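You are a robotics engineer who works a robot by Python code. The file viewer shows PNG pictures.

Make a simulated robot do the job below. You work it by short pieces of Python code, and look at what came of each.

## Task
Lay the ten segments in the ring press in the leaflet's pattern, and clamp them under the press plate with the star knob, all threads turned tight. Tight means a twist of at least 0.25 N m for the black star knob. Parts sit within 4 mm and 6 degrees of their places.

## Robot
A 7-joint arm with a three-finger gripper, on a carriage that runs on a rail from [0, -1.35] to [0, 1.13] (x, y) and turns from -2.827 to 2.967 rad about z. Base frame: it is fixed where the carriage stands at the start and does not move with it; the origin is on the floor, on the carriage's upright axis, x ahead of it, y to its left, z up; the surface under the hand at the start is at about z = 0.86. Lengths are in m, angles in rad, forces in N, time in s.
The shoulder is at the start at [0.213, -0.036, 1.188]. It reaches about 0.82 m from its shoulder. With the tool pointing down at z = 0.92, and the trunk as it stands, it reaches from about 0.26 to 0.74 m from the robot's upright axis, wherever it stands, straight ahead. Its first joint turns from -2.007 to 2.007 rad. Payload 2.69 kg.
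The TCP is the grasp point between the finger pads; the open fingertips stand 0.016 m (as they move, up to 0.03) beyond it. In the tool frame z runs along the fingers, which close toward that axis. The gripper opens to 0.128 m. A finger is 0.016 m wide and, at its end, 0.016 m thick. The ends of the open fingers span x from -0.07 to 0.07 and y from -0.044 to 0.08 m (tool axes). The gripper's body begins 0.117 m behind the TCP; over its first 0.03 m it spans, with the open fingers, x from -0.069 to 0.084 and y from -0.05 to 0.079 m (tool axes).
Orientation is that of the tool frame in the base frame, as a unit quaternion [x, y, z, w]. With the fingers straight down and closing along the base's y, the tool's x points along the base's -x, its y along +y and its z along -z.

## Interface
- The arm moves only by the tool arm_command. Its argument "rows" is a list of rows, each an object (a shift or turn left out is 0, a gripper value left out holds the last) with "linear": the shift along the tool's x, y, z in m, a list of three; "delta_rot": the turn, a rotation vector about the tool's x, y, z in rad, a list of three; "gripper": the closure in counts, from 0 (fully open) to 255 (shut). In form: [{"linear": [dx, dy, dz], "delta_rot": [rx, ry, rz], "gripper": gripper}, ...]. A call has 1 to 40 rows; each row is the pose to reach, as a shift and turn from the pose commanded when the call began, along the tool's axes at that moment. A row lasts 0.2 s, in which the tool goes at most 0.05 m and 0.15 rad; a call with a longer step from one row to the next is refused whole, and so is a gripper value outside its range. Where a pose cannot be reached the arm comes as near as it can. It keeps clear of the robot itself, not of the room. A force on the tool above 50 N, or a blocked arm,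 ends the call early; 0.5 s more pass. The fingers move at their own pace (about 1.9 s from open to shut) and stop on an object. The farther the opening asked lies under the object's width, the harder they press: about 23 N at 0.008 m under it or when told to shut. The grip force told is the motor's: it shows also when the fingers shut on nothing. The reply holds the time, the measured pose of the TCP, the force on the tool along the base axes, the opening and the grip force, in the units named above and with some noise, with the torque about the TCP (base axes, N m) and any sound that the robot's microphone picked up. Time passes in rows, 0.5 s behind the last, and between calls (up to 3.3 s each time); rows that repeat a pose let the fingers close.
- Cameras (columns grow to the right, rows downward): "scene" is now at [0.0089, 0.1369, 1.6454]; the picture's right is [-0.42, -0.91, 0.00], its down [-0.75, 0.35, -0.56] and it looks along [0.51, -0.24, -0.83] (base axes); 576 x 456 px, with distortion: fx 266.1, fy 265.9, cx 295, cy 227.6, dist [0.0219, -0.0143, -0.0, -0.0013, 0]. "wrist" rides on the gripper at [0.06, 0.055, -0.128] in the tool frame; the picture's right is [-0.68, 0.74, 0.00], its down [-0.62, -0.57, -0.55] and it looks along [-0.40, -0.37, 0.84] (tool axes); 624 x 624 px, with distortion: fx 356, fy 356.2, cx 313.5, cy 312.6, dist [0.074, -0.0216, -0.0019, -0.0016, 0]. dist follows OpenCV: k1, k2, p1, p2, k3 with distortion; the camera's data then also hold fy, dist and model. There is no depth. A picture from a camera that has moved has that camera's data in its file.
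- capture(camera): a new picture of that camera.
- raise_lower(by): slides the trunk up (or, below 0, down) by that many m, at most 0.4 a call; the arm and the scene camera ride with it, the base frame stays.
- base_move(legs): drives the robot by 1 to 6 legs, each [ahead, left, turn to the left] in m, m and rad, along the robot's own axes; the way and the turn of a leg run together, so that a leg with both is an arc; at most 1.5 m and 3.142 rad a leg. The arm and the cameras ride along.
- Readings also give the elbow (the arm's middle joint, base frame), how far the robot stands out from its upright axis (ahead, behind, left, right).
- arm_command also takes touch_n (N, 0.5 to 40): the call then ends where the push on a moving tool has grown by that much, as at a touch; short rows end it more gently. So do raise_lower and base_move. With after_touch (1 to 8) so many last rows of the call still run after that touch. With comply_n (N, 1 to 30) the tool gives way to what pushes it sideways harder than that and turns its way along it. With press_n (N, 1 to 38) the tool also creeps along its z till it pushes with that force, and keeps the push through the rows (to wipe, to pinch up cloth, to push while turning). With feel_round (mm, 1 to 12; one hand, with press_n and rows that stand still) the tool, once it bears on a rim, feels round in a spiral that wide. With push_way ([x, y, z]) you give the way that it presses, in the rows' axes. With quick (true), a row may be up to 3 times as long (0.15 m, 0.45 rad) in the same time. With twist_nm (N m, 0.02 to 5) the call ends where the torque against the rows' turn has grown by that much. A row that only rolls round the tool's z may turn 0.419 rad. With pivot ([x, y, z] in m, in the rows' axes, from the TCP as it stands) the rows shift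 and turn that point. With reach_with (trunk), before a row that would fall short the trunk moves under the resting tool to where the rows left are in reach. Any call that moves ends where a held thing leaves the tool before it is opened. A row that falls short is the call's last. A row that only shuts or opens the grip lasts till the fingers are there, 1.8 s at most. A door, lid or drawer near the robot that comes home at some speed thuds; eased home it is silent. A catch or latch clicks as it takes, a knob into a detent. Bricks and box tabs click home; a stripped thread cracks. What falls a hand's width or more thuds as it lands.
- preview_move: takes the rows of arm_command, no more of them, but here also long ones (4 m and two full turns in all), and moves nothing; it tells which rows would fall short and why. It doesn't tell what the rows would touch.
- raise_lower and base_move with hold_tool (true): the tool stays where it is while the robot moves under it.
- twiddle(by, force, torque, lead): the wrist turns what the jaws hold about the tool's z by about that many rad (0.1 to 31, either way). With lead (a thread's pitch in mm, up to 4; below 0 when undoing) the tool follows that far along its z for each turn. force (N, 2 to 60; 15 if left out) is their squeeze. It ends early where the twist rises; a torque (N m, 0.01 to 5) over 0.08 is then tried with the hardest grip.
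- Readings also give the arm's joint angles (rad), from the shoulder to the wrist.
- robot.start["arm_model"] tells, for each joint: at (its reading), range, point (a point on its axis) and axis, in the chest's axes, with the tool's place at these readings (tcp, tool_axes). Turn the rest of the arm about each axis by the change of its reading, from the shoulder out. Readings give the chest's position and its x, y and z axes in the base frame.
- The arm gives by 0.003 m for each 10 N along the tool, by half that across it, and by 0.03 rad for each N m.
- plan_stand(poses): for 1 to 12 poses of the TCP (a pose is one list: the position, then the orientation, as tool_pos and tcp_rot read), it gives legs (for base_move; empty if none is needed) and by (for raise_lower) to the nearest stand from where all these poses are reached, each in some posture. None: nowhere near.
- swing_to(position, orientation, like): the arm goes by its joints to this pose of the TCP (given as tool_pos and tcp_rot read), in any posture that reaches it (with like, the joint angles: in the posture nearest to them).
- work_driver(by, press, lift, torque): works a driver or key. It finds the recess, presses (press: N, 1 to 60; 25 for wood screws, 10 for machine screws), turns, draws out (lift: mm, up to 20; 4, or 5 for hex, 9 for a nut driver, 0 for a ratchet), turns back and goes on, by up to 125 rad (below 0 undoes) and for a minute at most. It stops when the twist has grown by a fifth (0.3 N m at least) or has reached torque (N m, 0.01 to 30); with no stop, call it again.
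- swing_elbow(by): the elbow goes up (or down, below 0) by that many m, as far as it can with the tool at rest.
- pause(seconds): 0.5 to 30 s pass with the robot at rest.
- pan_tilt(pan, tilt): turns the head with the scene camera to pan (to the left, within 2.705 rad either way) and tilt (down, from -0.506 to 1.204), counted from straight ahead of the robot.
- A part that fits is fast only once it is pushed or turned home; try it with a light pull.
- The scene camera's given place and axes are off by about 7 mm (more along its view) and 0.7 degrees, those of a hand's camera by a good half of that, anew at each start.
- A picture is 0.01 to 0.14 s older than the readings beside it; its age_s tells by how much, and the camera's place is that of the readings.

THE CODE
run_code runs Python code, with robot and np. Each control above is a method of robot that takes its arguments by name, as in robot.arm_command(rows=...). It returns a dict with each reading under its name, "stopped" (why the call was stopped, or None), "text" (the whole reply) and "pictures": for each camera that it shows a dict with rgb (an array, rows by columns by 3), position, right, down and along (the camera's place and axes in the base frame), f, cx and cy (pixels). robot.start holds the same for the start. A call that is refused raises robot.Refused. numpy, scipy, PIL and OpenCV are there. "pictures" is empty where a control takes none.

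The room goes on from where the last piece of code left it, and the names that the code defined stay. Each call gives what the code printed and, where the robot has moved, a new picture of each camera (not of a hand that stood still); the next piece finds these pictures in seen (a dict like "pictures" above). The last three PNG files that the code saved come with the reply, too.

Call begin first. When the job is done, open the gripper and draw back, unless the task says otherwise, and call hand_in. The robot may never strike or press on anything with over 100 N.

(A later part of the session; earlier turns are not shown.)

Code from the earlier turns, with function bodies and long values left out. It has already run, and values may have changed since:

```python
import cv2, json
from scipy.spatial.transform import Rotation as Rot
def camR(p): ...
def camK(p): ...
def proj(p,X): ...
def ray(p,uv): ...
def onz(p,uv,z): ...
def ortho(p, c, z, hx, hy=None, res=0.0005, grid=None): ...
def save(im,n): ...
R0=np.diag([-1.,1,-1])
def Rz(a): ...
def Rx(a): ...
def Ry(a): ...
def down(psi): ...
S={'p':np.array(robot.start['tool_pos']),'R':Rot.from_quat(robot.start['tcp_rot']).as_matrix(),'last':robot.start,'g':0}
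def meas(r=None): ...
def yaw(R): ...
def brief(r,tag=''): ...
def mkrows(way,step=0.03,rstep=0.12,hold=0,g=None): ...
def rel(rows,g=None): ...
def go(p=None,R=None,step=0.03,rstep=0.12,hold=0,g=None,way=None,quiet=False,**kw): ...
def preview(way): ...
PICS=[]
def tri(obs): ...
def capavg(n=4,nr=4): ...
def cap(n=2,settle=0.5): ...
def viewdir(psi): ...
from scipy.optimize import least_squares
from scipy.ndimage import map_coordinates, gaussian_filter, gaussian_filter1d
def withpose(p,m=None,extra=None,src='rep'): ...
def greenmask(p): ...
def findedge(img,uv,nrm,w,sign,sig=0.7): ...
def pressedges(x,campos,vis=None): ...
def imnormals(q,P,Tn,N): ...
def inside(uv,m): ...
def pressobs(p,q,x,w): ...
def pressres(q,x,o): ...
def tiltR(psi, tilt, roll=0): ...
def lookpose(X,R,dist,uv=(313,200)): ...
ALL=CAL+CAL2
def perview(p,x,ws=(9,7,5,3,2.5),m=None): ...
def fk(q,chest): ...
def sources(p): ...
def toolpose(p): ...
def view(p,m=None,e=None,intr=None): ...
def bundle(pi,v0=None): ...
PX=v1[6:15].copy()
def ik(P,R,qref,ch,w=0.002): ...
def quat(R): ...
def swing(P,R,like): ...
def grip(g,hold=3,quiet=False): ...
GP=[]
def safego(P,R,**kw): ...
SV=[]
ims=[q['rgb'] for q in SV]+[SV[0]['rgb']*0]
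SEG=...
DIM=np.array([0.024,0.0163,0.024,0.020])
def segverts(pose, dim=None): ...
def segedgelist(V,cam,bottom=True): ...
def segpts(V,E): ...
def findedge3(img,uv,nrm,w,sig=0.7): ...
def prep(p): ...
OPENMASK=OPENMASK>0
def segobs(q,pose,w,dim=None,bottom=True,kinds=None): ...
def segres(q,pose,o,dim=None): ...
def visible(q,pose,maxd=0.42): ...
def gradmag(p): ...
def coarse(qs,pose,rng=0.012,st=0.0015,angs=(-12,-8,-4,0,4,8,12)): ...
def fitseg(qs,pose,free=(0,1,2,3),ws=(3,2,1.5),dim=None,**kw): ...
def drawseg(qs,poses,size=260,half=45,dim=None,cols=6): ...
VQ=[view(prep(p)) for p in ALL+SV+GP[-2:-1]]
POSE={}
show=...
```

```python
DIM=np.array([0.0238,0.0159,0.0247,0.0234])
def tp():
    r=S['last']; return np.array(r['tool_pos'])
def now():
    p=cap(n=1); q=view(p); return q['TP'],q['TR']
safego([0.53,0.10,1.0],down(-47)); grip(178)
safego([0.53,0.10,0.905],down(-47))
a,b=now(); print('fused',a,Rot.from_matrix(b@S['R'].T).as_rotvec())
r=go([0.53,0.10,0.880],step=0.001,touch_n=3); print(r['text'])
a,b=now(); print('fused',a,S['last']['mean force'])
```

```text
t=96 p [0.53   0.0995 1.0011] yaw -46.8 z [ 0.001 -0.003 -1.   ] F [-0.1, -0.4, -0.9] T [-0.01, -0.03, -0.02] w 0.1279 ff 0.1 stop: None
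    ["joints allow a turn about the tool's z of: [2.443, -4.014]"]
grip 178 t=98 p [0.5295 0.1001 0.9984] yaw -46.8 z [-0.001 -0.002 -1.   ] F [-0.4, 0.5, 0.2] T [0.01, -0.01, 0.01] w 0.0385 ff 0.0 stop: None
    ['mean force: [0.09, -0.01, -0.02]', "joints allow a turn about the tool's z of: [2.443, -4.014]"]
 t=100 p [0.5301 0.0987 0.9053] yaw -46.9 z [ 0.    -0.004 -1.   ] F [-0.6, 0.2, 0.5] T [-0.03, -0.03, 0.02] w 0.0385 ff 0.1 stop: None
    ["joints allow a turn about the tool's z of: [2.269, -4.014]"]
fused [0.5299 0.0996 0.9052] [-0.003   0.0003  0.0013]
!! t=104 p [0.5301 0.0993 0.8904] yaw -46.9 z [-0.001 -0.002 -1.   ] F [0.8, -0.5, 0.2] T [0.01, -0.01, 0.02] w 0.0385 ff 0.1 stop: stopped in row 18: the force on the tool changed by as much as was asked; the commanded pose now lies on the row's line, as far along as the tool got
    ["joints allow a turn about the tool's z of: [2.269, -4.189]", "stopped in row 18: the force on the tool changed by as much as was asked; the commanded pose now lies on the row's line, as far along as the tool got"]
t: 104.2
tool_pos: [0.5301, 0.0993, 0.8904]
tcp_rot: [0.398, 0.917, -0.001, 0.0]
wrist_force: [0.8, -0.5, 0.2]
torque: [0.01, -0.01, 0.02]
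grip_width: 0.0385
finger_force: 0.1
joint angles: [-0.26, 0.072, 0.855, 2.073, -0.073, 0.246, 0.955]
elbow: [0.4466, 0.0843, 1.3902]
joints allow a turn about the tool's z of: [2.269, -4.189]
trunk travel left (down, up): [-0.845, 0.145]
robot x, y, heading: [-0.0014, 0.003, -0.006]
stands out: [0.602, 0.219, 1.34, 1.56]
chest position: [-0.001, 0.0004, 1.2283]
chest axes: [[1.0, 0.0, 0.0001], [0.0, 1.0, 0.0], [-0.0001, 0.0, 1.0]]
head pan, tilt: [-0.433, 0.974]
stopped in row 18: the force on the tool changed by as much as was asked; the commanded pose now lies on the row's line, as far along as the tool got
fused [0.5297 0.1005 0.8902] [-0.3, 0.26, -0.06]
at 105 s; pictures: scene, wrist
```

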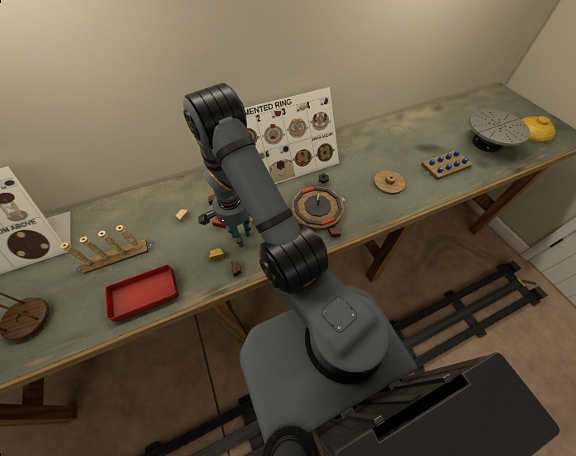

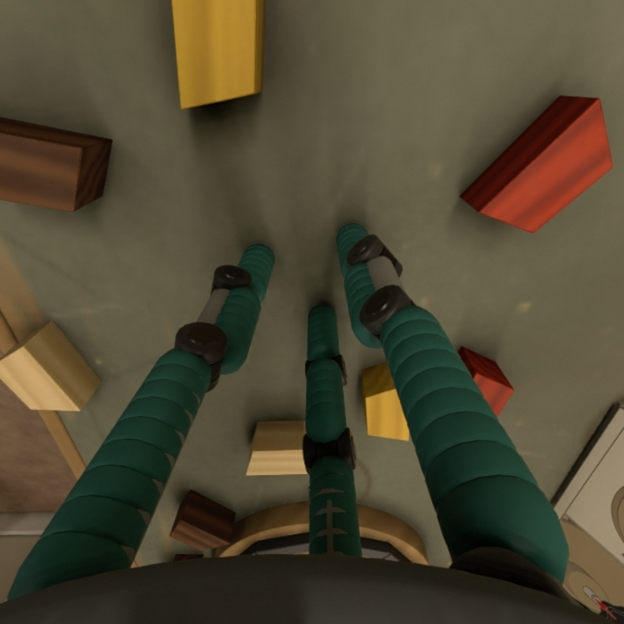

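```python
pt=PICS[-1]
go([0.53,0.10,0.96])
def toolcam(p):
    q=dict(p); q['T']=(np.zeros(3),np.eye(3)); q['e']=None; return view(q)
FA=np.radians([90,210,330])
def capsule_outline(q,c,ax,r,L=0.025,n=24):
    # c sphere centre, ax unit vector toward the tip
    v=c-q['position']; d=np.linalg.norm(v); v=v/d
    s=np.cross(ax,v); s/=np.linalg.norm(s); u=np.cross(v,s)
    k=r/d; an=np.linspace(0,np.pi,n)
    arc=c-v*r*k+r*np.sqrt(1-k*k)*(np.cos(an)[:,None]*s+np.sin(an)[:,None]*u)
    vp=v*d-ax*np.dot(v*d,ax); dp=np.linalg.norm(vp); vp/=dp; k=r/dp
    ls=np.linspace(0.003,L,8)[:,None]
    a=c-vp*r*k+r*np.sqrt(1-k*k)*s-ax*ls; b=c-vp*r*k-r*np.sqrt(1-k*k)*s-ax*ls
    return np.vstack([a[::-1],arc,b])
def drawfingers(p,R=None,zt=0.029,box=(200,190,420,410),k=5,off=(0,0)):
    q=toolcam(p); R=R or p['w']/2+0.008
    im=cv2.resize(p['rgb'][box[1]:box[3],box[0]:box[2]],None,fx=k,fy=k,interpolation=cv2.INTER_CUBIC)
    im=np.clip(255*(im/255.)**0.7,0,255).astype(np.uint8)
    for a in FA:
        o=capsule_outline(q,np.array([R*np.cos(a)+off[0],R*np.sin(a)+off[1],zt-0.008]),np.array([0,0,1.]),0.008)
        u=(proj(q,o)-box[:2]+0.5)*k-0.5
        cv2.polylines(im,[np.round(u*16).astype(np.int32)],False,(255,0,255),1,cv2.LINE_AA,4)
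    return im
save(np.hstack([drawfingers(pt,k=4),drawfingers(GP[7],k=4)]),'o1.png')
```

```text
t=106 p [0.5289 0.0994 0.9589] yaw -46.9 z [ 0.001 -0.003 -1.   ] F [-0.6, -0.1, -0.5] T [0.04, -0.02, -0.01] w 0.0385 ff 0.0 stop: None
    ["joints allow a turn about the tool's z of: [2.269, -4.014]"]
at 106 s; pictures: scene, wrist, o1.png
```

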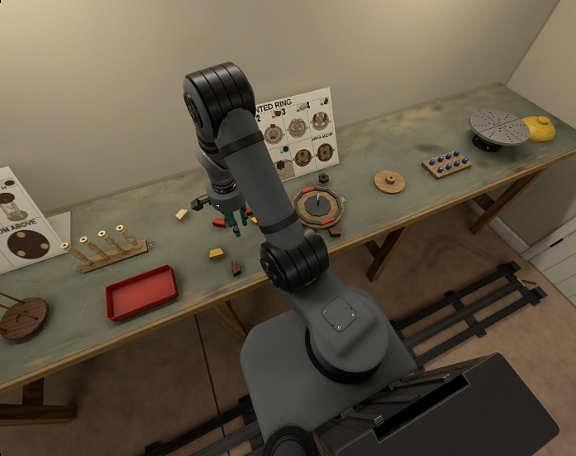

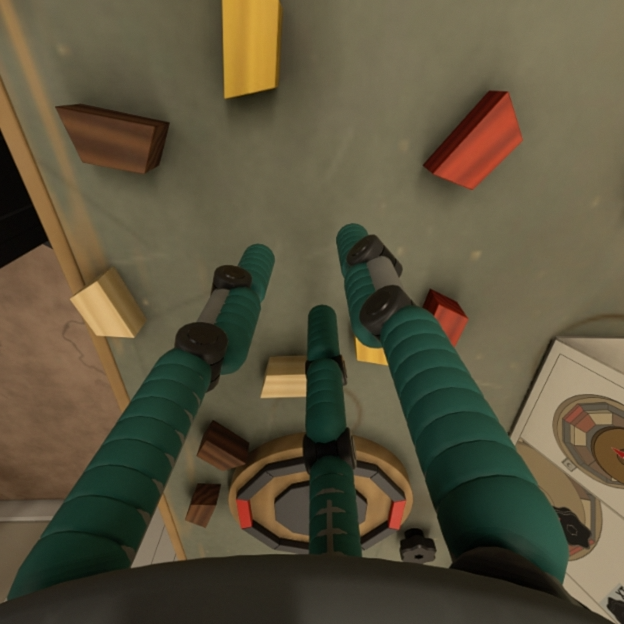

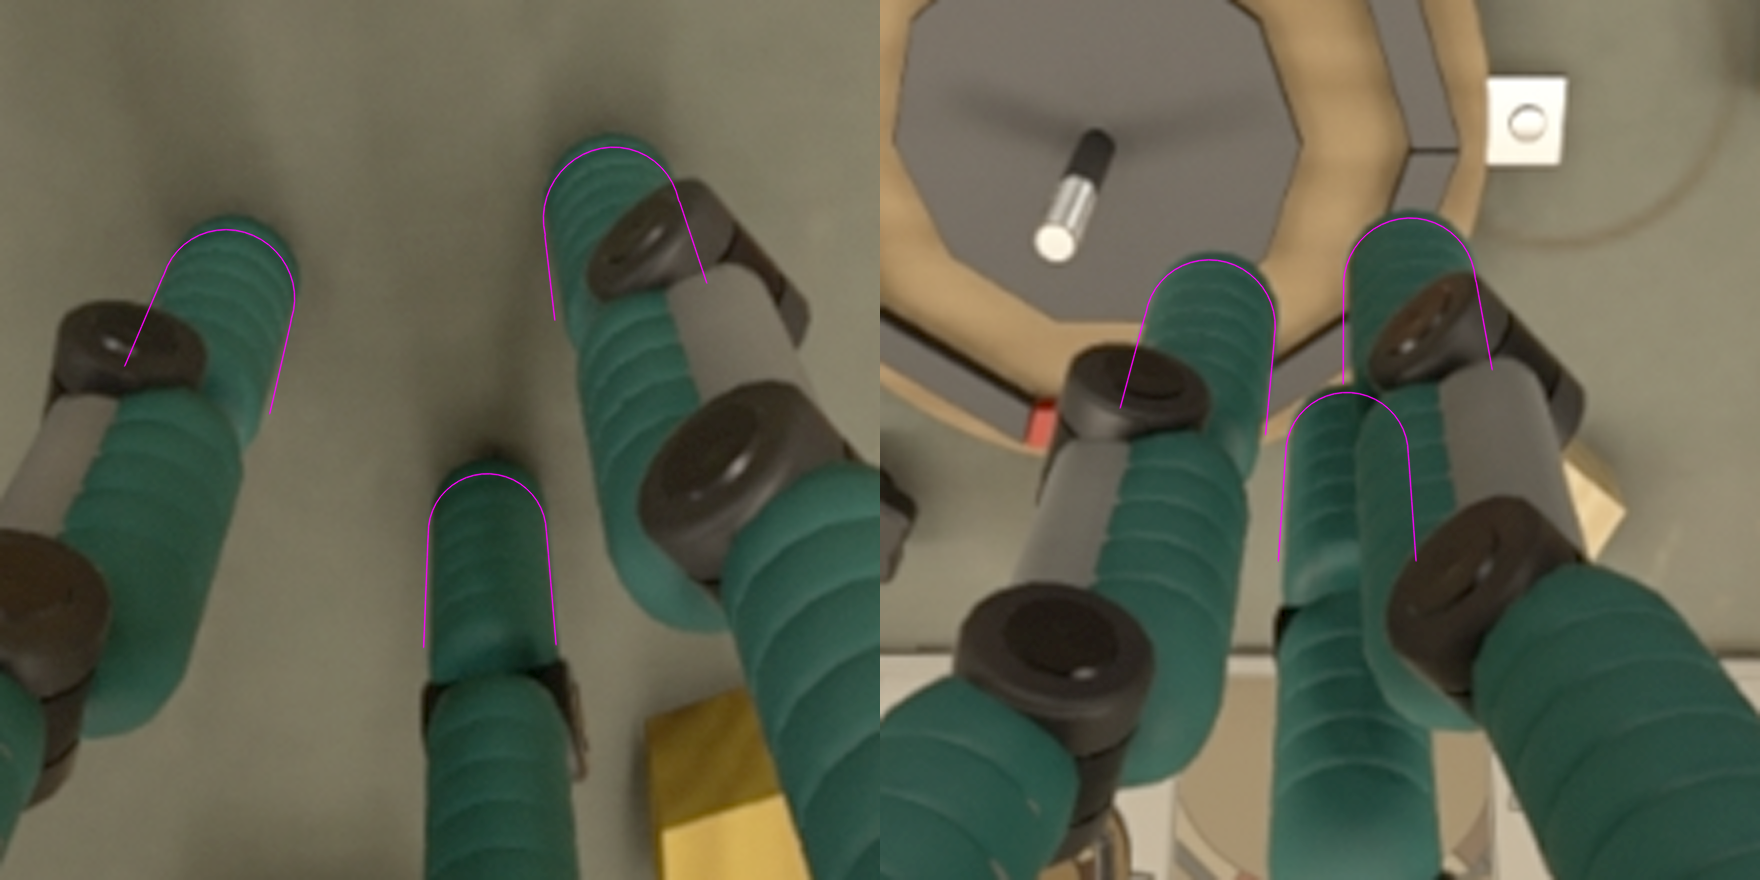

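```python
safego([0.53,0.10,1.08],down(-20))
r=robot.raise_lower(by=-0.10); S['last']=r; S['p']=S['p']+[0,0,-0.10]; brief(r); print(r['joint angles'],r['chest position'])
a,b=now(); print(a,S['p'])
# post top from the calibration views
ims=[]
for q in VQ[:17]:
    uv=proj(q,np.array([[PX[0],PX[1],z] for z in np.arange(0.884,0.965,0.01)])); c=uv[5]; k=3.5
    M=np.array([[k,0,150-k*c[0]],[0,k,150-k*c[1]]]); im=cv2.warpAffine(q['rgb'],M,(300,300),flags=cv2.INTER_CUBIC)
    for u in uv*k+M[:,2]: cv2.circle(im,tuple(np.round(u).astype(int).tolist()),2,(255,0,255),-1)
    ims.append(im)
save(np.vstack([np.hstack([ims[i] for i in (0,2,4,6)]),np.hstack([ims[i] for i in (9,11,12,13)])]),'o1.png')
```

```text
t=107 p [0.5312 0.0997 1.0796] yaw -20.1 z [ 0.  0. -1.] F [-0.3, 0.0, 0.4] T [-0.02, 0.02, -0.01] w 0.0385 ff 0.1 stop: None
    ["joints allow a turn about the tool's z of: [2.967, -3.491]"]
 t=109 p [0.5307 0.0995 0.9819] yaw -20.4 z [ 0.     0.002 -1.   ] F [-0.4, -0.2, -0.5] T [-0.03, -0.01, 0.03] w 0.0385 ff 0.1 stop: None
[-0.161, -0.072, 0.33, 1.965, -0.26, 0.986, 0.323] [-0.0002, -0.0007, 1.1288]
[0.5301 0.1005 0.9802] [0.53 0.1  0.98]
at 109 s; pictures: scene, wrist, o1.png
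```

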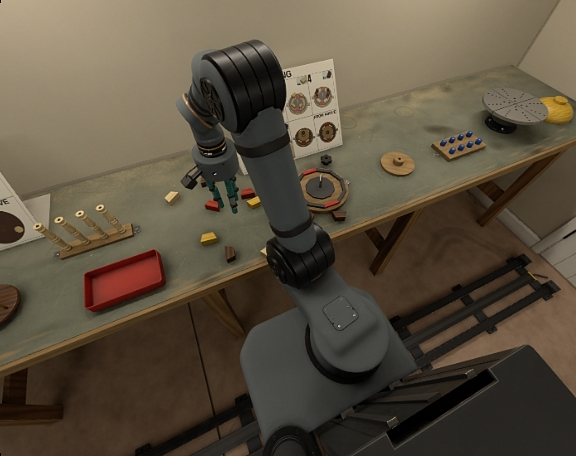

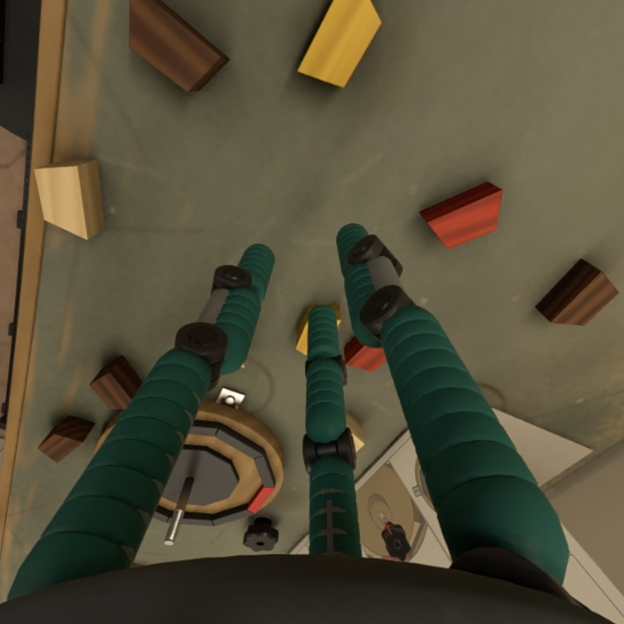

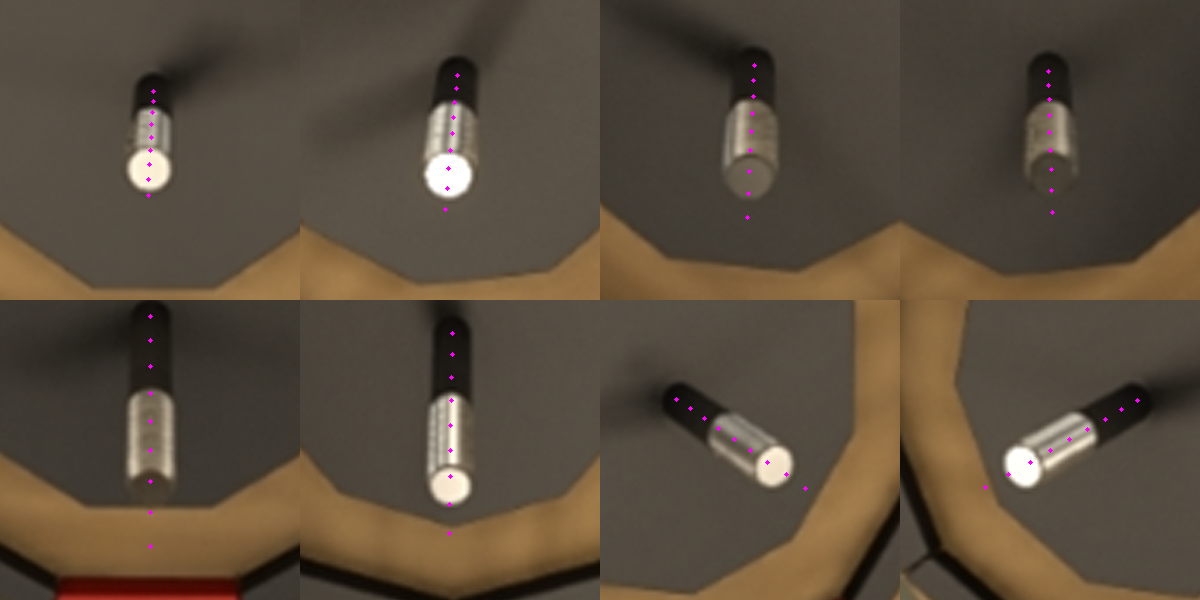

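```python
ZT=0.8843
def nv(a): return np.array([np.cos(a),np.sin(a),0])
RG=(DIM[2]+0.016)/1.5; COFF=RG-0.008-DIM[2]/2
print(RG,COFF)
def near(psi,ref): return psi+360*np.round((ref-psi)/360)
FOFF={'far':-150,'right':90,'left':-30}
def grasp_pose(ps,z,fin='far',ref=-50):
    P=ps[:3]+COFF*nv(ps[3]); P[2]=z; return P,near(np.degrees(ps[3])+FOFF[fin],ref)
def look():
    p=cap(); return view(prep(p))
def intool(q,ps):
    return q['TR'].T@(ps[:3]-q['TP'])
def errs(q,ps,fin='far'):
    # tool error relative to the ideal grasp: along n, along t, yaw
    n=nv(ps[3]); t=nv(ps[3]+np.pi/2); ax=q['TR'][:,2]
    c=q['TP']+ax*0.020
    d=c-(ps[:3]+COFF*n); dy=(yaw(q['TR'])-np.degrees(ps[3])-FOFF[fin]+180)%360-180
    return np.dot(d,n),np.dot(d,t),dy
grip(151)
P,psi=grasp_pose(POSE['R1'],0.97); safego(P,down(psi))
q=look(); ps=POSE['R1'].copy(); ps[2]=ZT; ps,ob,s=fitseg([q],ps,free=(0,1,3),ws=(5,3,2)); print(ps[:3],np.degrees(ps[3]),np.median(abs(s.fun)),errs(q,ps))
P,psi=grasp_pose(ps,0.922); safego(P,down(psi))
q2=look(); ps2,ob,s=fitseg([q2],ps,free=(0,1,3),ws=(4,3,2)); print(ps2[:3],np.degrees(ps2[3]),np.median(abs(s.fun)),errs(q2,ps2))
save(drawseg([q,q2],[ps,ps2],size=700,half=90),'o1.png')
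```

```text
0.027133333333333332 0.006783333333333332
grip 151 t=111 p [0.5307 0.0996 0.9815] yaw -20.4 z [-0.002  0.002 -1.   ] F [-0.1, 0.0, 1.0] T [-0.02, 0.01, -0.01] w 0.0524 ff 0.1 stop: None
    ['mean force: [-0.2, 0.08, -0.36]', "joints allow a turn about the tool's z of: [2.967, -3.491]"]
 t=112 p [0.6155 0.1538 0.9711] yaw -7.3 z [ 0.  0. -1.] F [-0.2, -0.8, 0.6] T [0.0, 0.03, 0.01] w 0.0524 ff 0.1 stop: None
    ["joints allow a turn about the tool's z of: [3.142, -3.142]"]
[0.6212 0.1489 0.8843] 142.03790509742032 0.06735916435666998 (np.float64(0.0009495539024133914), np.float64(-0.00019549713016300672), np.float64(0.6347513660555819))
 t=114 p [0.6173 0.1536 0.9209] yaw -7.8 z [-0.004  0.    -1.   ] F [0.1, -0.5, 0.1] T [-0.03, 0.01, 0.0] w 0.0524 ff 0.0 stop: None
    ["joints allow a turn about the tool's z of: [2.967, -3.142]"]
[0.6217 0.1496 0.8843] 142.1329180176691 0.09835310548931778 (np.float64(-0.00016813230710113625), np.float64(2.4513491207422093e-05), np.float64(0.029309365140761656))
at 114 s; pictures: scene, wrist, o1.png
```

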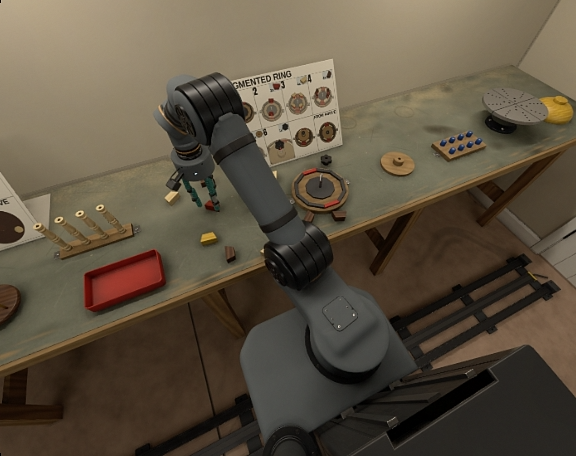

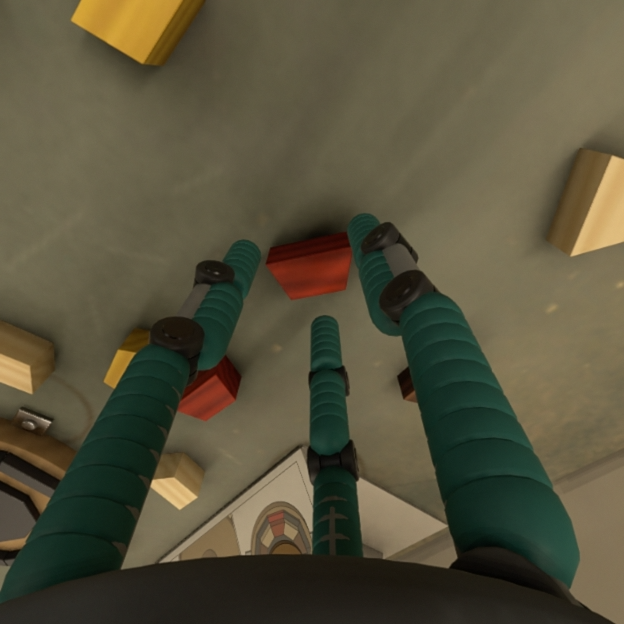

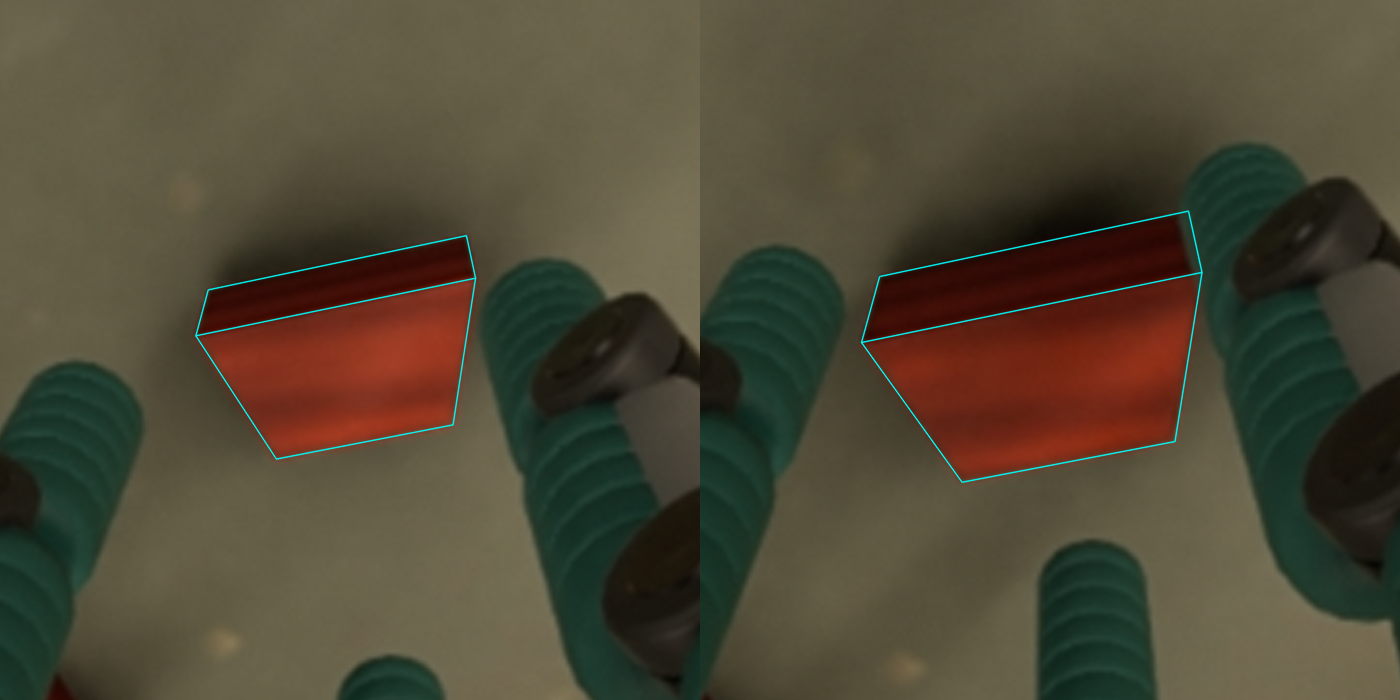

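```python
ZG=0.8990
ps=ps2
P=S['p']+0.0007*nv(ps[3]); P[2]=ZG
r=go(P,step=0.003,touch_n=4)
q=look(); ps,ob,s=fitseg([q],ps,free=(0,1,3),ws=(3,2,1.5)); print(ps[:3],np.degrees(ps[3]),np.median(abs(s.fun)),errs(q,ps),q['TP'])
e=errs(q,ps); qa,pa=q,ps
if abs(e[1])<0.0005 and abs(e[0]-0.0007)<0.0008:
    grip(170); grip(188,hold=4)
    q=look(); ps,ob,s=fitseg([q],ps,free=(0,1,3),ws=(3,2,1.5)); print(ps[:3],np.degrees(ps[3]),np.median(abs(s.fun)),errs(q,ps),q['TP'])
save(drawseg([qa,q],[pa,ps],size=700,half=90),'o1.png')
```

```text
t=116 p [0.6169 0.1538 0.898 ] yaw -7.8 z [-0.002  0.    -1.   ] F [0.0, 1.1, -0.3] T [0.04, -0.01, -0.02] w 0.0524 ff 0.2 stop: None
    ["joints allow a turn about the tool's z of: [2.967, -3.316]"]
[0.6212 0.1494 0.8843] 142.13888312860618 0.15827065866724377 (np.float64(-0.0005103961248678861), np.float64(-0.00036007932163537113), np.float64(0.06932550399471893)) [0.6165 0.1535 0.8982]
at 117 s; pictures: scene, wrist, o1.png
```

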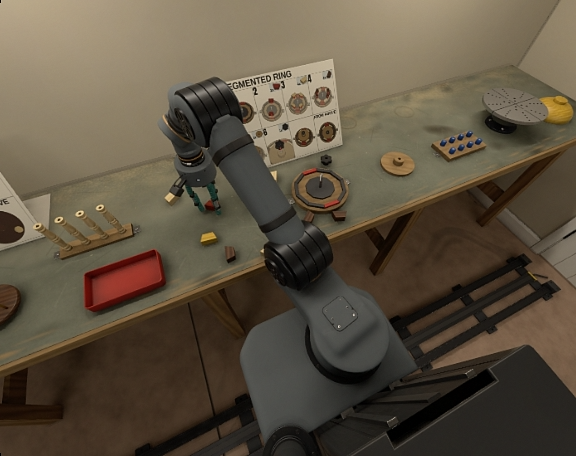

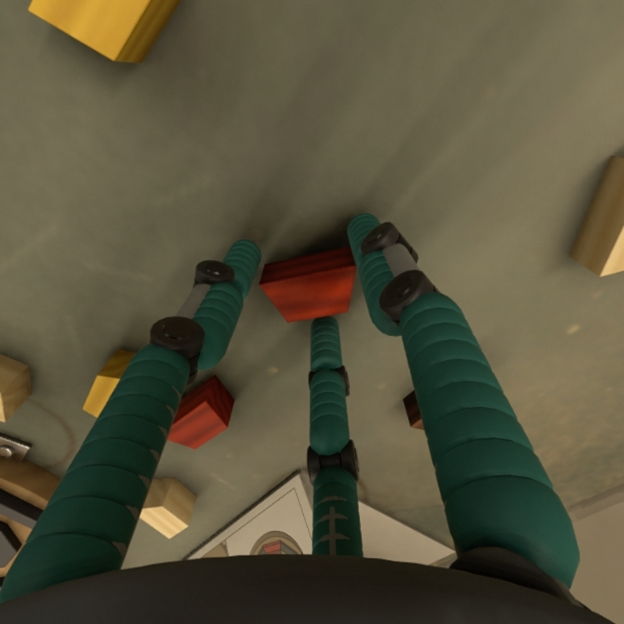

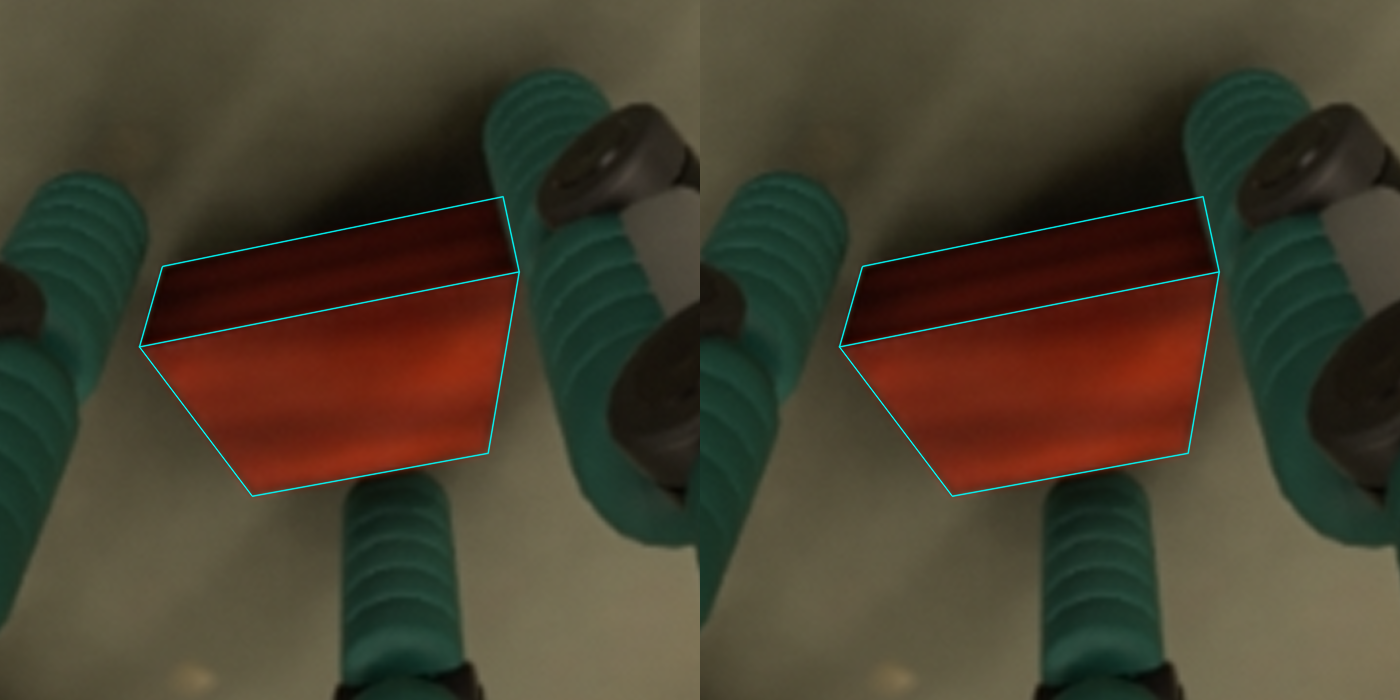

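```python
def centre(ps,fin='far',bias=0.0007,n=4,tol=0.00025):
    for i in range(n+1):
        q=look(); ps,ob,s=fitseg([q],ps,free=(0,1,3),ws=(3,2,1.5)); e=errs(q,ps,fin)
        print(' centre',ps[:2],'%.1f'%np.degrees(ps[3]),'res %.2f n=%d'%(np.median(abs(s.fun)),len(s.fun)),'err n %.2f t %.2f yaw %.2f'%(e[0]*1e3,e[1]*1e3,e[2]),'z %.4f'%q['TP'][2],q['TR'][:2,2])
        if (abs(e[1])<tol and abs(e[0]-bias)<0.0006 and abs(e[2])<0.7) or i==n: break
        go(S['p']-(e[0]-bias)*nv(ps[3])-e[1]*nv(ps[3]+np.pi/2),Rz(-e[2] if abs(e[2])>0.3 else 0)@S['R'],hold=1,quiet=True)
    return q,ps,e
q,ps,e=centre(ps); qa,pa=q,ps
if abs(e[1])<0.0005 and abs(e[0]-0.0007)<0.0008:
    grip(170); grip(188,hold=4)
    q=look(); ps,ob,s=fitseg([q],ps,free=(0,1,3),ws=(3,2,1.5)); print(ps[:3],np.degrees(ps[3]),np.median(abs(s.fun)),errs(q,ps),q['TP'])
save(drawseg([qa,q],[pa,ps],size=700,half=90),'o1.png')
```

```text
centre [0.6212 0.1494] 142.1 res 0.18 n=34 err n -0.52 t -0.34 yaw 0.12 z 0.8983 [-0.0008 -0.0002]
 centre [0.622 0.149] 142.0 res 0.12 n=33 err n 1.04 t 0.05 yaw 0.24 z 0.8986 [0.0002 0.0001]
grip 170 t=119 p [0.6163 0.154  0.8988] yaw -8.1 z [-0.002  0.    -1.   ] F [-0.1, -0.6, 0.2] T [0.0, -0.01, -0.03] w 0.0424 ff 0.0 stop: None
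    ['mean force: [-0.19, -0.04, -0.27]', "joints allow a turn about the tool's z of: [2.967, -3.316]"]
grip 188 t=121 p [0.6163 0.154  0.8988] yaw -8.1 z [-0.002  0.    -1.   ] F [0.5, -0.1, 0.3] T [0.0, 0.01, 0.07] w 0.0378 ff 10.5 stop: None
    ['mean force: [0.06, -0.16, 0.3]', "joints allow a turn about the tool's z of: [2.967, -3.316]"]
[0.6209 0.15   0.8843] 142.17352572215339 0.0665728177663876 (np.float64(7.144610597032197e-05), np.float64(-1.0076592873747046e-05), np.float64(-0.3004589487239002)) [0.6155 0.1542 0.8989]
at 121 s; pictures: scene, wrist, o1.png
```

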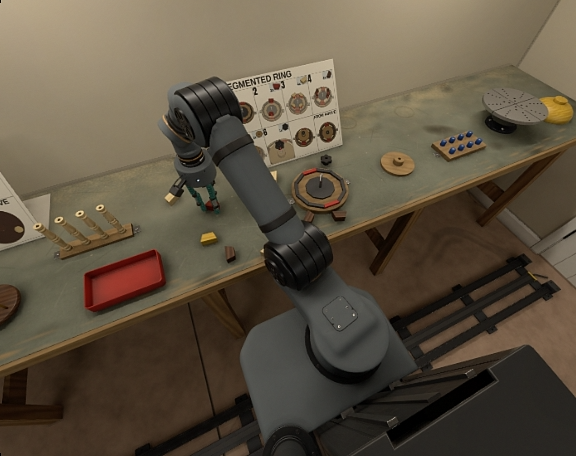

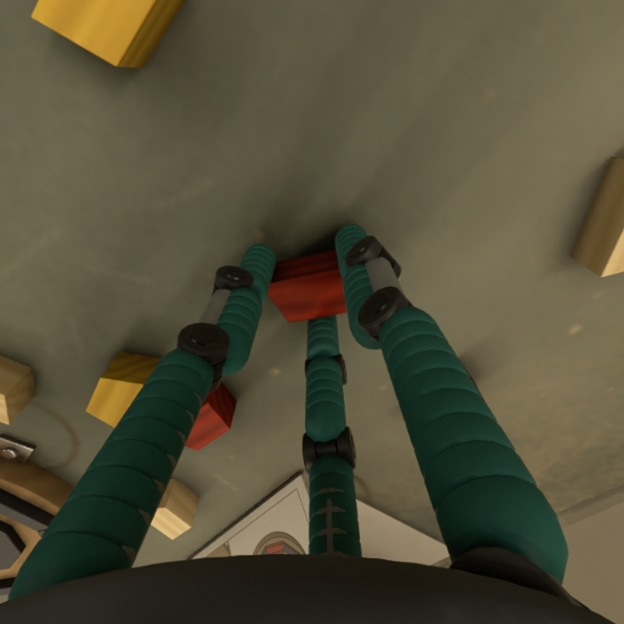

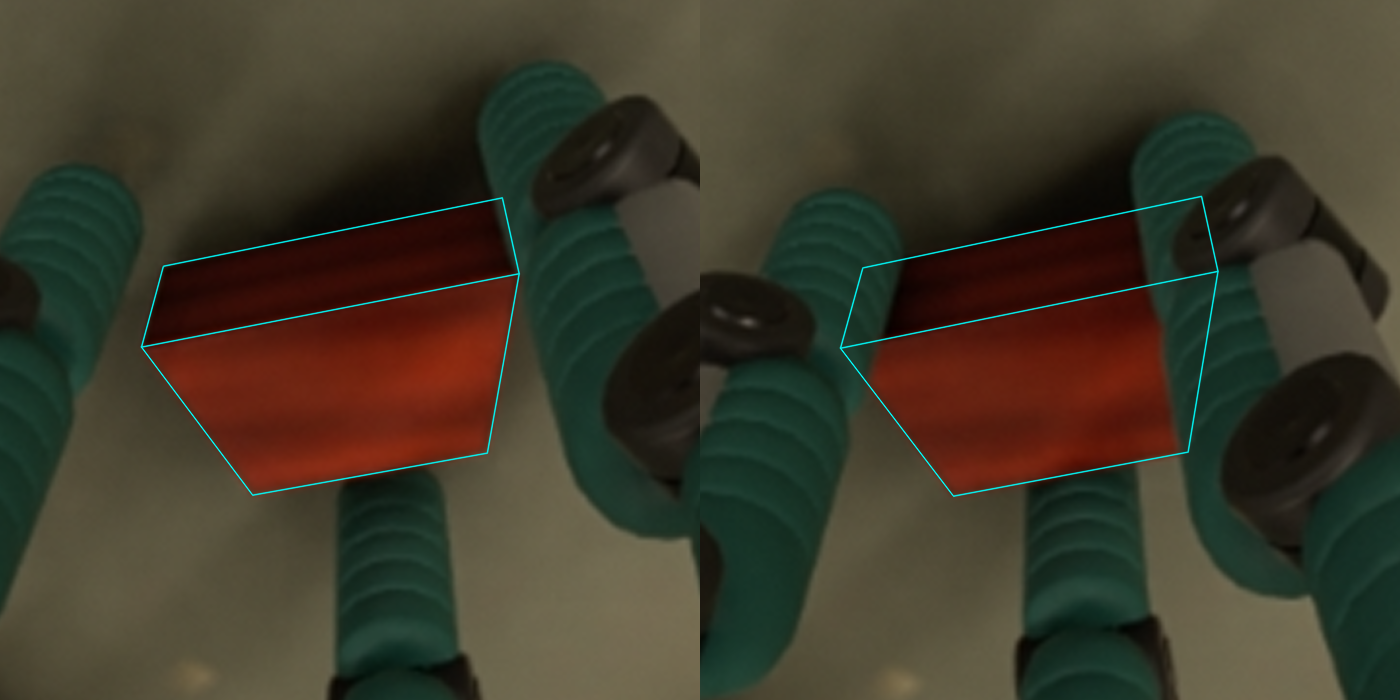

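```python
def pose_to_T(ps):
    R=Rz(np.degrees(ps[3]))
    if len(ps)>4: R=Rot.from_rotvec([ps[4],ps[5],0]).as_matrix()@R
    return np.array(ps[:3]),R
def T_to_pose(P,R):
    z=R[:,2]; ax=np.cross([0,0,1.],z); s=np.linalg.norm(ax); rv=ax*(np.arcsin(min(s,1))/s if s>1e-9 else 1)
    M=Rot.from_rotvec(-rv).as_matrix()@R; return np.r_[P,np.arctan2(M[1,0],M[0,0]),rv[:2]]
def sethold(q,ps):
    P,R=pose_to_T(ps); S['hold']=(q['TR'].T@(P-q['TP']),q['TR'].T@R)
def heldpose(q): a,b=S['hold']; return T_to_pose(q['TP']+q['TR']@a,q['TR']@b)
def checkhold(q,tag=''):
    p0=heldpose(q); ps,ob,s=fitseg([q],p0,free=(0,1,3),ws=(2.5,1.5),kinds=('sil','in'))
    d=ps-p0; print(' hold',tag,'dn %.2f dt %.2f dyaw %.2f res %.2f n=%d'%(np.dot(d[:3],nv(ps[3]))*1e3,np.dot(d[:3],nv(ps[3]+np.pi/2))*1e3,np.degrees(d[3]),np.median(abs(s.fun)),len(s.fun)),'w',S['last']['grip_width'],'ff',S['last']['finger_force']); return ps
sethold(q,ps); checkhold(q,'table')
go(S['p']+[0,0,0.01],step=0.004); q=look(); checkhold(q,'up')
robot.pause(seconds=5); q=look(); pb=checkhold(q,'5s')
save(drawseg([q],[pb],size=700,half=90),'o1.png')
```

```text
hold table dn 0.07 dt 0.01 dyaw 0.21 res 0.03 n=15 w 0.0378 ff 10.8
 t=122 p [0.6144 0.1543 0.9077] yaw -8.1 z [-0.002  0.    -1.   ] F [0.5, 0.1, -0.2] T [-0.02, 0.01, -0.03] w 0.0378 ff 10.8 stop: None
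    ["joints allow a turn about the tool's z of: [2.967, -3.142]"]
 hold up dn 0.09 dt -0.01 dyaw 0.38 res 0.04 n=15 w 0.0378 ff 11.0
 hold 5s dn 0.08 dt -0.01 dyaw 0.49 res 0.04 n=15 w 0.0378 ff 10.5
at 128 s; pictures: scene, wrist, o1.png
```

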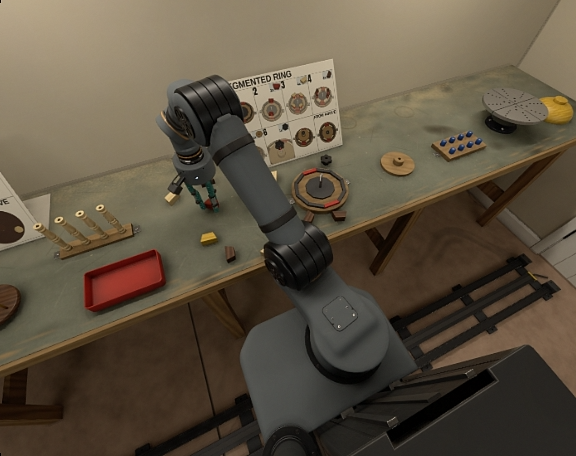

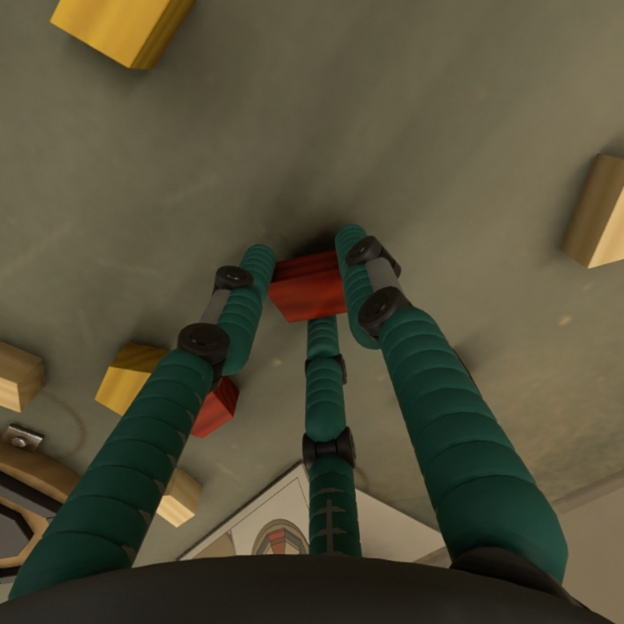

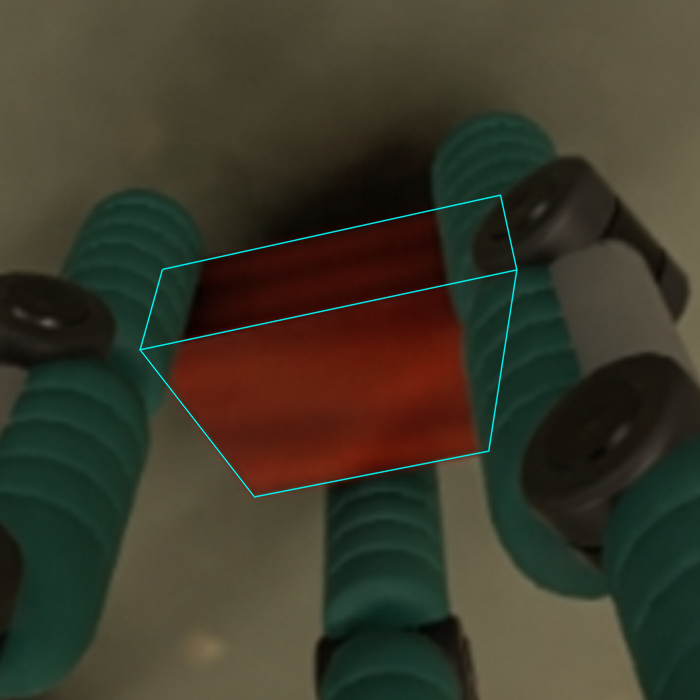

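```python
HOLDMASK=np.zeros((624,624),np.uint8)
for poly in ([(0,600),(176,345),(176,326),(198,318),(212,290),(210,268),(238,260),(246,241),(270,241),(279,262),(250,365),(228,378),(135,575)],[(332,228),(352,219),(372,231),(390,240),(406,262),(403,284),(418,306),(440,312),(575,545),(570,590),(450,565),(380,354),(356,345),(335,270)],[(304,302),(340,302),(350,360),(360,432),(366,560),(306,560),(300,440)],[(0,595),(300,548),(624,570),(624,624),(0,624)]):
    cv2.fillPoly(HOLDMASK,[np.array(poly,np.int32)],1)
HOLDMASK=cv2.dilate(HOLDMASK,np.ones((5,5)))>0
def prep(p):
    if 'fl' not in p:
        p['fl']=p['rgb'].astype(np.float32); m=greenmask(p)
        if p['w']>0.12: m=m|OPENMASK
        if 0.034<p['w']<0.041: m=m|HOLDMASK
        p['gm']=m
    return p
PLACED={}
def hullmask(q,ptsl,d=9):
    m=np.zeros((624,624),np.uint8)
    for P in ptsl:
        uv=proj(q,P)
        if (uv>-5000).all(): cv2.fillConvexPoly(m,cv2.convexHull(np.round(uv).astype(np.int32)),1)
    return cv2.dilate(m,np.ones((d,d)))>0
def postpts(): return np.array([[PX[0]+0.0055*np.cos(a),PX[1]+0.0055*np.sin(a),z] for a in np.arange(0,6.28,0.5) for z in(0.884,0.948)])
FR=np.linspace(-0.8,0.8,11)
def relocate(p,held=True,ws=(5,3,2),extra=[]):
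    # refines the tool pose of picture p so that the press model (and laid segments) fit
    e=np.zeros(6); prep(p)
    for w in ws:
        q=view(p,e=e); occ=[segverts(v) for v in PLACED.values()]+[postpts()]+list(extra)
        if held: occ.append(segverts(heldpose(q)))
        m=hullmask(q,occ)|p['gm']
        P,Tn,N,V=pressedges(PX,q['position']); uv,n=imnormals(q,P,Tn,N)
        d,g=findedge(p['fl'][...,1],uv,n,w,np.ones(len(uv))); ok=(g>3)&inside(uv,m)
        o=(uv+d[:,None]*n,n,ok,V)
        s=least_squares(lambda e:np.r_[pressres(view(p,e=e),PX,o),e[:2]*100,e[2]*1000,e[3:5]*700,e[5]*200],e,loss='soft_l1',f_scale=0.5,x_scale=1e-3); e=s.x
    p['e']=e; p['po']=o; p['pres']=np.median(abs(s.fun[:-6])); return view(p)
def slotpose(k,dr=0,dt=0,dz=0):
    a=PX[2]+k*np.pi/5; P=np.array([PX[0],PX[1],PX[8]+DIM[3]+dz])+(0.5*(PX[4]+PX[5])+dr)*nv(a)+dt*nv(a+np.pi/2); return np.r_[P,a]
def drawpress(q,extra=[],k=2.5,box=(0,0,624,624)):
    im=cv2.resize(q['rgb'][box[1]:box[3],box[0]:box[2]],None,fx=k,fy=k,interpolation=cv2.INTER_CUBIC); im=np.clip(255*(im/255.)**0.8,0,255).astype(np.uint8)
    tr=lambda uv:np.round(((uv-box[:2]+0.5)*k-0.5)*16).astype(np.int32)
    if 'po' in q:
        uv,n,ok,V=q['po']; P=pressedges(PX,q['position'],V)[0]
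        for u in tr(proj(q,P)[ok]): cv2.circle(im,tuple(u.tolist()),24,(255,0,255),-1,cv2.LINE_AA,4)
    for ps,col in extra:
        V=segverts(ps); u=tr(proj(q,V))
        for i,j,kk in segedgelist(V,q['position']): cv2.line(im,tuple(u[i].tolist()),tuple(u[j].tolist()),col,1,cv2.LINE_AA,4)
    return im
def idealyaw(fin='far'):
    a,b=S['hold']; M=R0@b; ps=T_to_pose(a,M); ps[3]=np.radians(-FOFF[fin]); S['hold']=(a,R0.T@pose_to_T(ps)[1])
def toolfor(ps,ref):
    P,R=pose_to_T(ps); a,b=S['hold']; TR=R@b.T; return P-TR@a,TR
def turnto(P,psi,step=0.03):
    # goes to P while the yaw runs continuously from S['psi'] to psi
    p0=S['p'].copy(); a0=near(yaw(S['R']),S['psi']); n=max(1,int(np.ceil(abs(psi-a0)/60)))
    way=[(p0+(np.asarray(P)-p0)*i/n,down(a0+(psi-a0)*i/n)) for i in range(1,n+1)]
    if abs(psi-a0)<170:
        t=preview(way)
        if not t.startswith('every row is in reach'): raise RuntimeError(t)
        r=go(way=way,step=step,quiet=True)
    else:
        h=n//2
        for wy in (way[:h],way[h:]):
            t=preview(wy)
            if not t.startswith('every row is in reach'): raise RuntimeError(t)
            r=go(way=wy,step=step,quiet=True)
            if r['stopped']: break
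    S['psi']=psi; brief(r); print('   q',r['joint angles'])
    if r['stopped']: raise RuntimeError(r['stopped'])
    return r
S['psi']=-8
sethold(q,pb); idealyaw()
safego([*S['p'][:2],1.0],S['R'])
P,R=toolfor(slotpose(0),0); turnto([P[0],P[1],1.0],-150)
safego([P[0],P[1],0.95],R)
q=relocate(cap()); print(q['e'],q['pres'],q['po'][2].sum()); checkhold(q)
save(drawpress(q,[(heldpose(q),(0,255,255)),(slotpose(0),(255,255,0))]),'o1.png')
```

```text
t=130 p [0.6155 0.1538 1.0001] yaw -8.1 z [-0.002  0.    -1.   ] F [-0.1, 0.2, -0.7] T [-0.01, -0.01, -0.01] w 0.0378 ff 10.5 stop: None
    ["joints allow a turn about the tool's z of: [3.142, -3.142]"]
!! t=131 p [0.6139 0.104  0.9988] yaw -28.6 z [ 0.001  0.004 -1.   ] F [0.2, -0.6, -0.2] T [0.0, -0.03, 0.03] w 0.0324 ff 0.0 stop: stopped in row 5: the held thing left the tool; the commanded pose is now the measured one
    ["joints allow a turn about the tool's z of: [2.967, -3.316]", 'stopped in row 5: the held thing left the tool; the commanded pose is now the measured one']
 t=131 p [0.6139 0.104  0.9988] yaw -28.6 z [ 0.001  0.004 -1.   ] F [0.2, -0.6, -0.2] T [0.0, -0.03, 0.03] w 0.0324 ff 0.0 stop: stopped in row 5: the held thing left the tool; the commanded pose is now the measured one
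    ["joints allow a turn about the tool's z of: [2.967, -3.316]", 'stopped in row 5: the held thing left the tool; the commanded pose is now the measured one']
   q [-0.161, -0.028, 0.559, 1.482, -0.36, 1.295, 0.326]
Traceback (most recent call last):
  File "code29", line 71, in <module>
    P,R=toolfor(slotpose(0),0); turnto([P[0],P[1],1.0],-150)
                                ~~~~~~^^^^^^^^^^^^^^^^^^^^^^
  File "code29", line 66, in turnto
    if r['stopped']: raise RuntimeError(r['stopped'])
                     ^^^^^^^^^^^^^^^^^^^^^^^^^^^^^^^^
RuntimeError: stopped in row 5: the held thing left the tool; the commanded pose is now the measured one
at 131 s; pictures: scene, wrist
```

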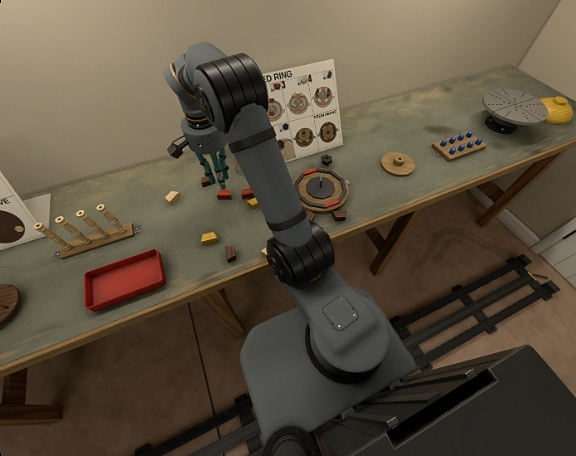

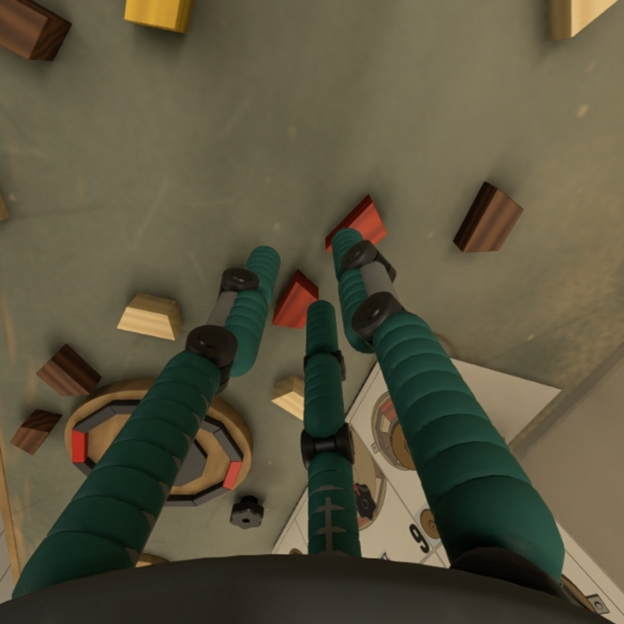

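```python
HP=PICS[-3:]
S['psi']=-28
grip(0)
safego([0.60,0.10,1.0],down(-28))
q=look()
save(ortho(q,[0.64,0.08],ZT,0.14,0.2,0.0004,0.05),'o1.png')
for k in('R2','Y1','D4','M4','M1'):
    if visible(q,POSE[k]):
        ps,ob,s=fitseg([q],POSE[k],free=(0,1,3)); print(k,(ps-POSE[k])[:2]*1e3,np.degrees(ps-POSE[k])[3],np.median(abs(s.fun)))
a=[cv2.resize(p['rgb'][215:345,240:380],None,fx=4,fy=4,interpolation=cv2.INTER_CUBIC).astype(float) for p in HP]
save(np.vstack([np.hstack([np.clip(255*(x/255).clip(0)**0.6,0,255) for x in a]),np.hstack([np.clip(128+(a[1]-a[0])*6,0,255),np.clip(128+(a[2]-a[1])*6,0,255),a[0]*0])]).astype(np.uint8),'o2.png')
```

```text
grip 0 t=133 p [0.6132 0.1027 0.9993] yaw -28.4 z [-0.002 -0.001 -1.   ] F [1.0, -0.8, 0.7] T [-0.02, -0.01, 0.01] w 0.128 ff 0.0 stop: None
    ['mean force: [-0.04, -0.18, 0.12]', "joints allow a turn about the tool's z of: [2.967, -3.316]"]
 t=133 p [0.5994 0.0983 1.0001] yaw -27.9 z [ 0.002 -0.    -1.   ] F [-0.9, -0.4, -0.5] T [0.02, -0.01, -0.02] w 0.128 ff 0.1 stop: None
    ["joints allow a turn about the tool's z of: [2.967, -3.491]"]
R2 [0.7103 0.48  ] -0.0472479405876768 0.06795001182586921
Y1 [ 0.2853 -0.3993] -0.4438499060338631 0.08149985400405578
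at 134 s; pictures: scene, wrist, o1.png, o2.png
```

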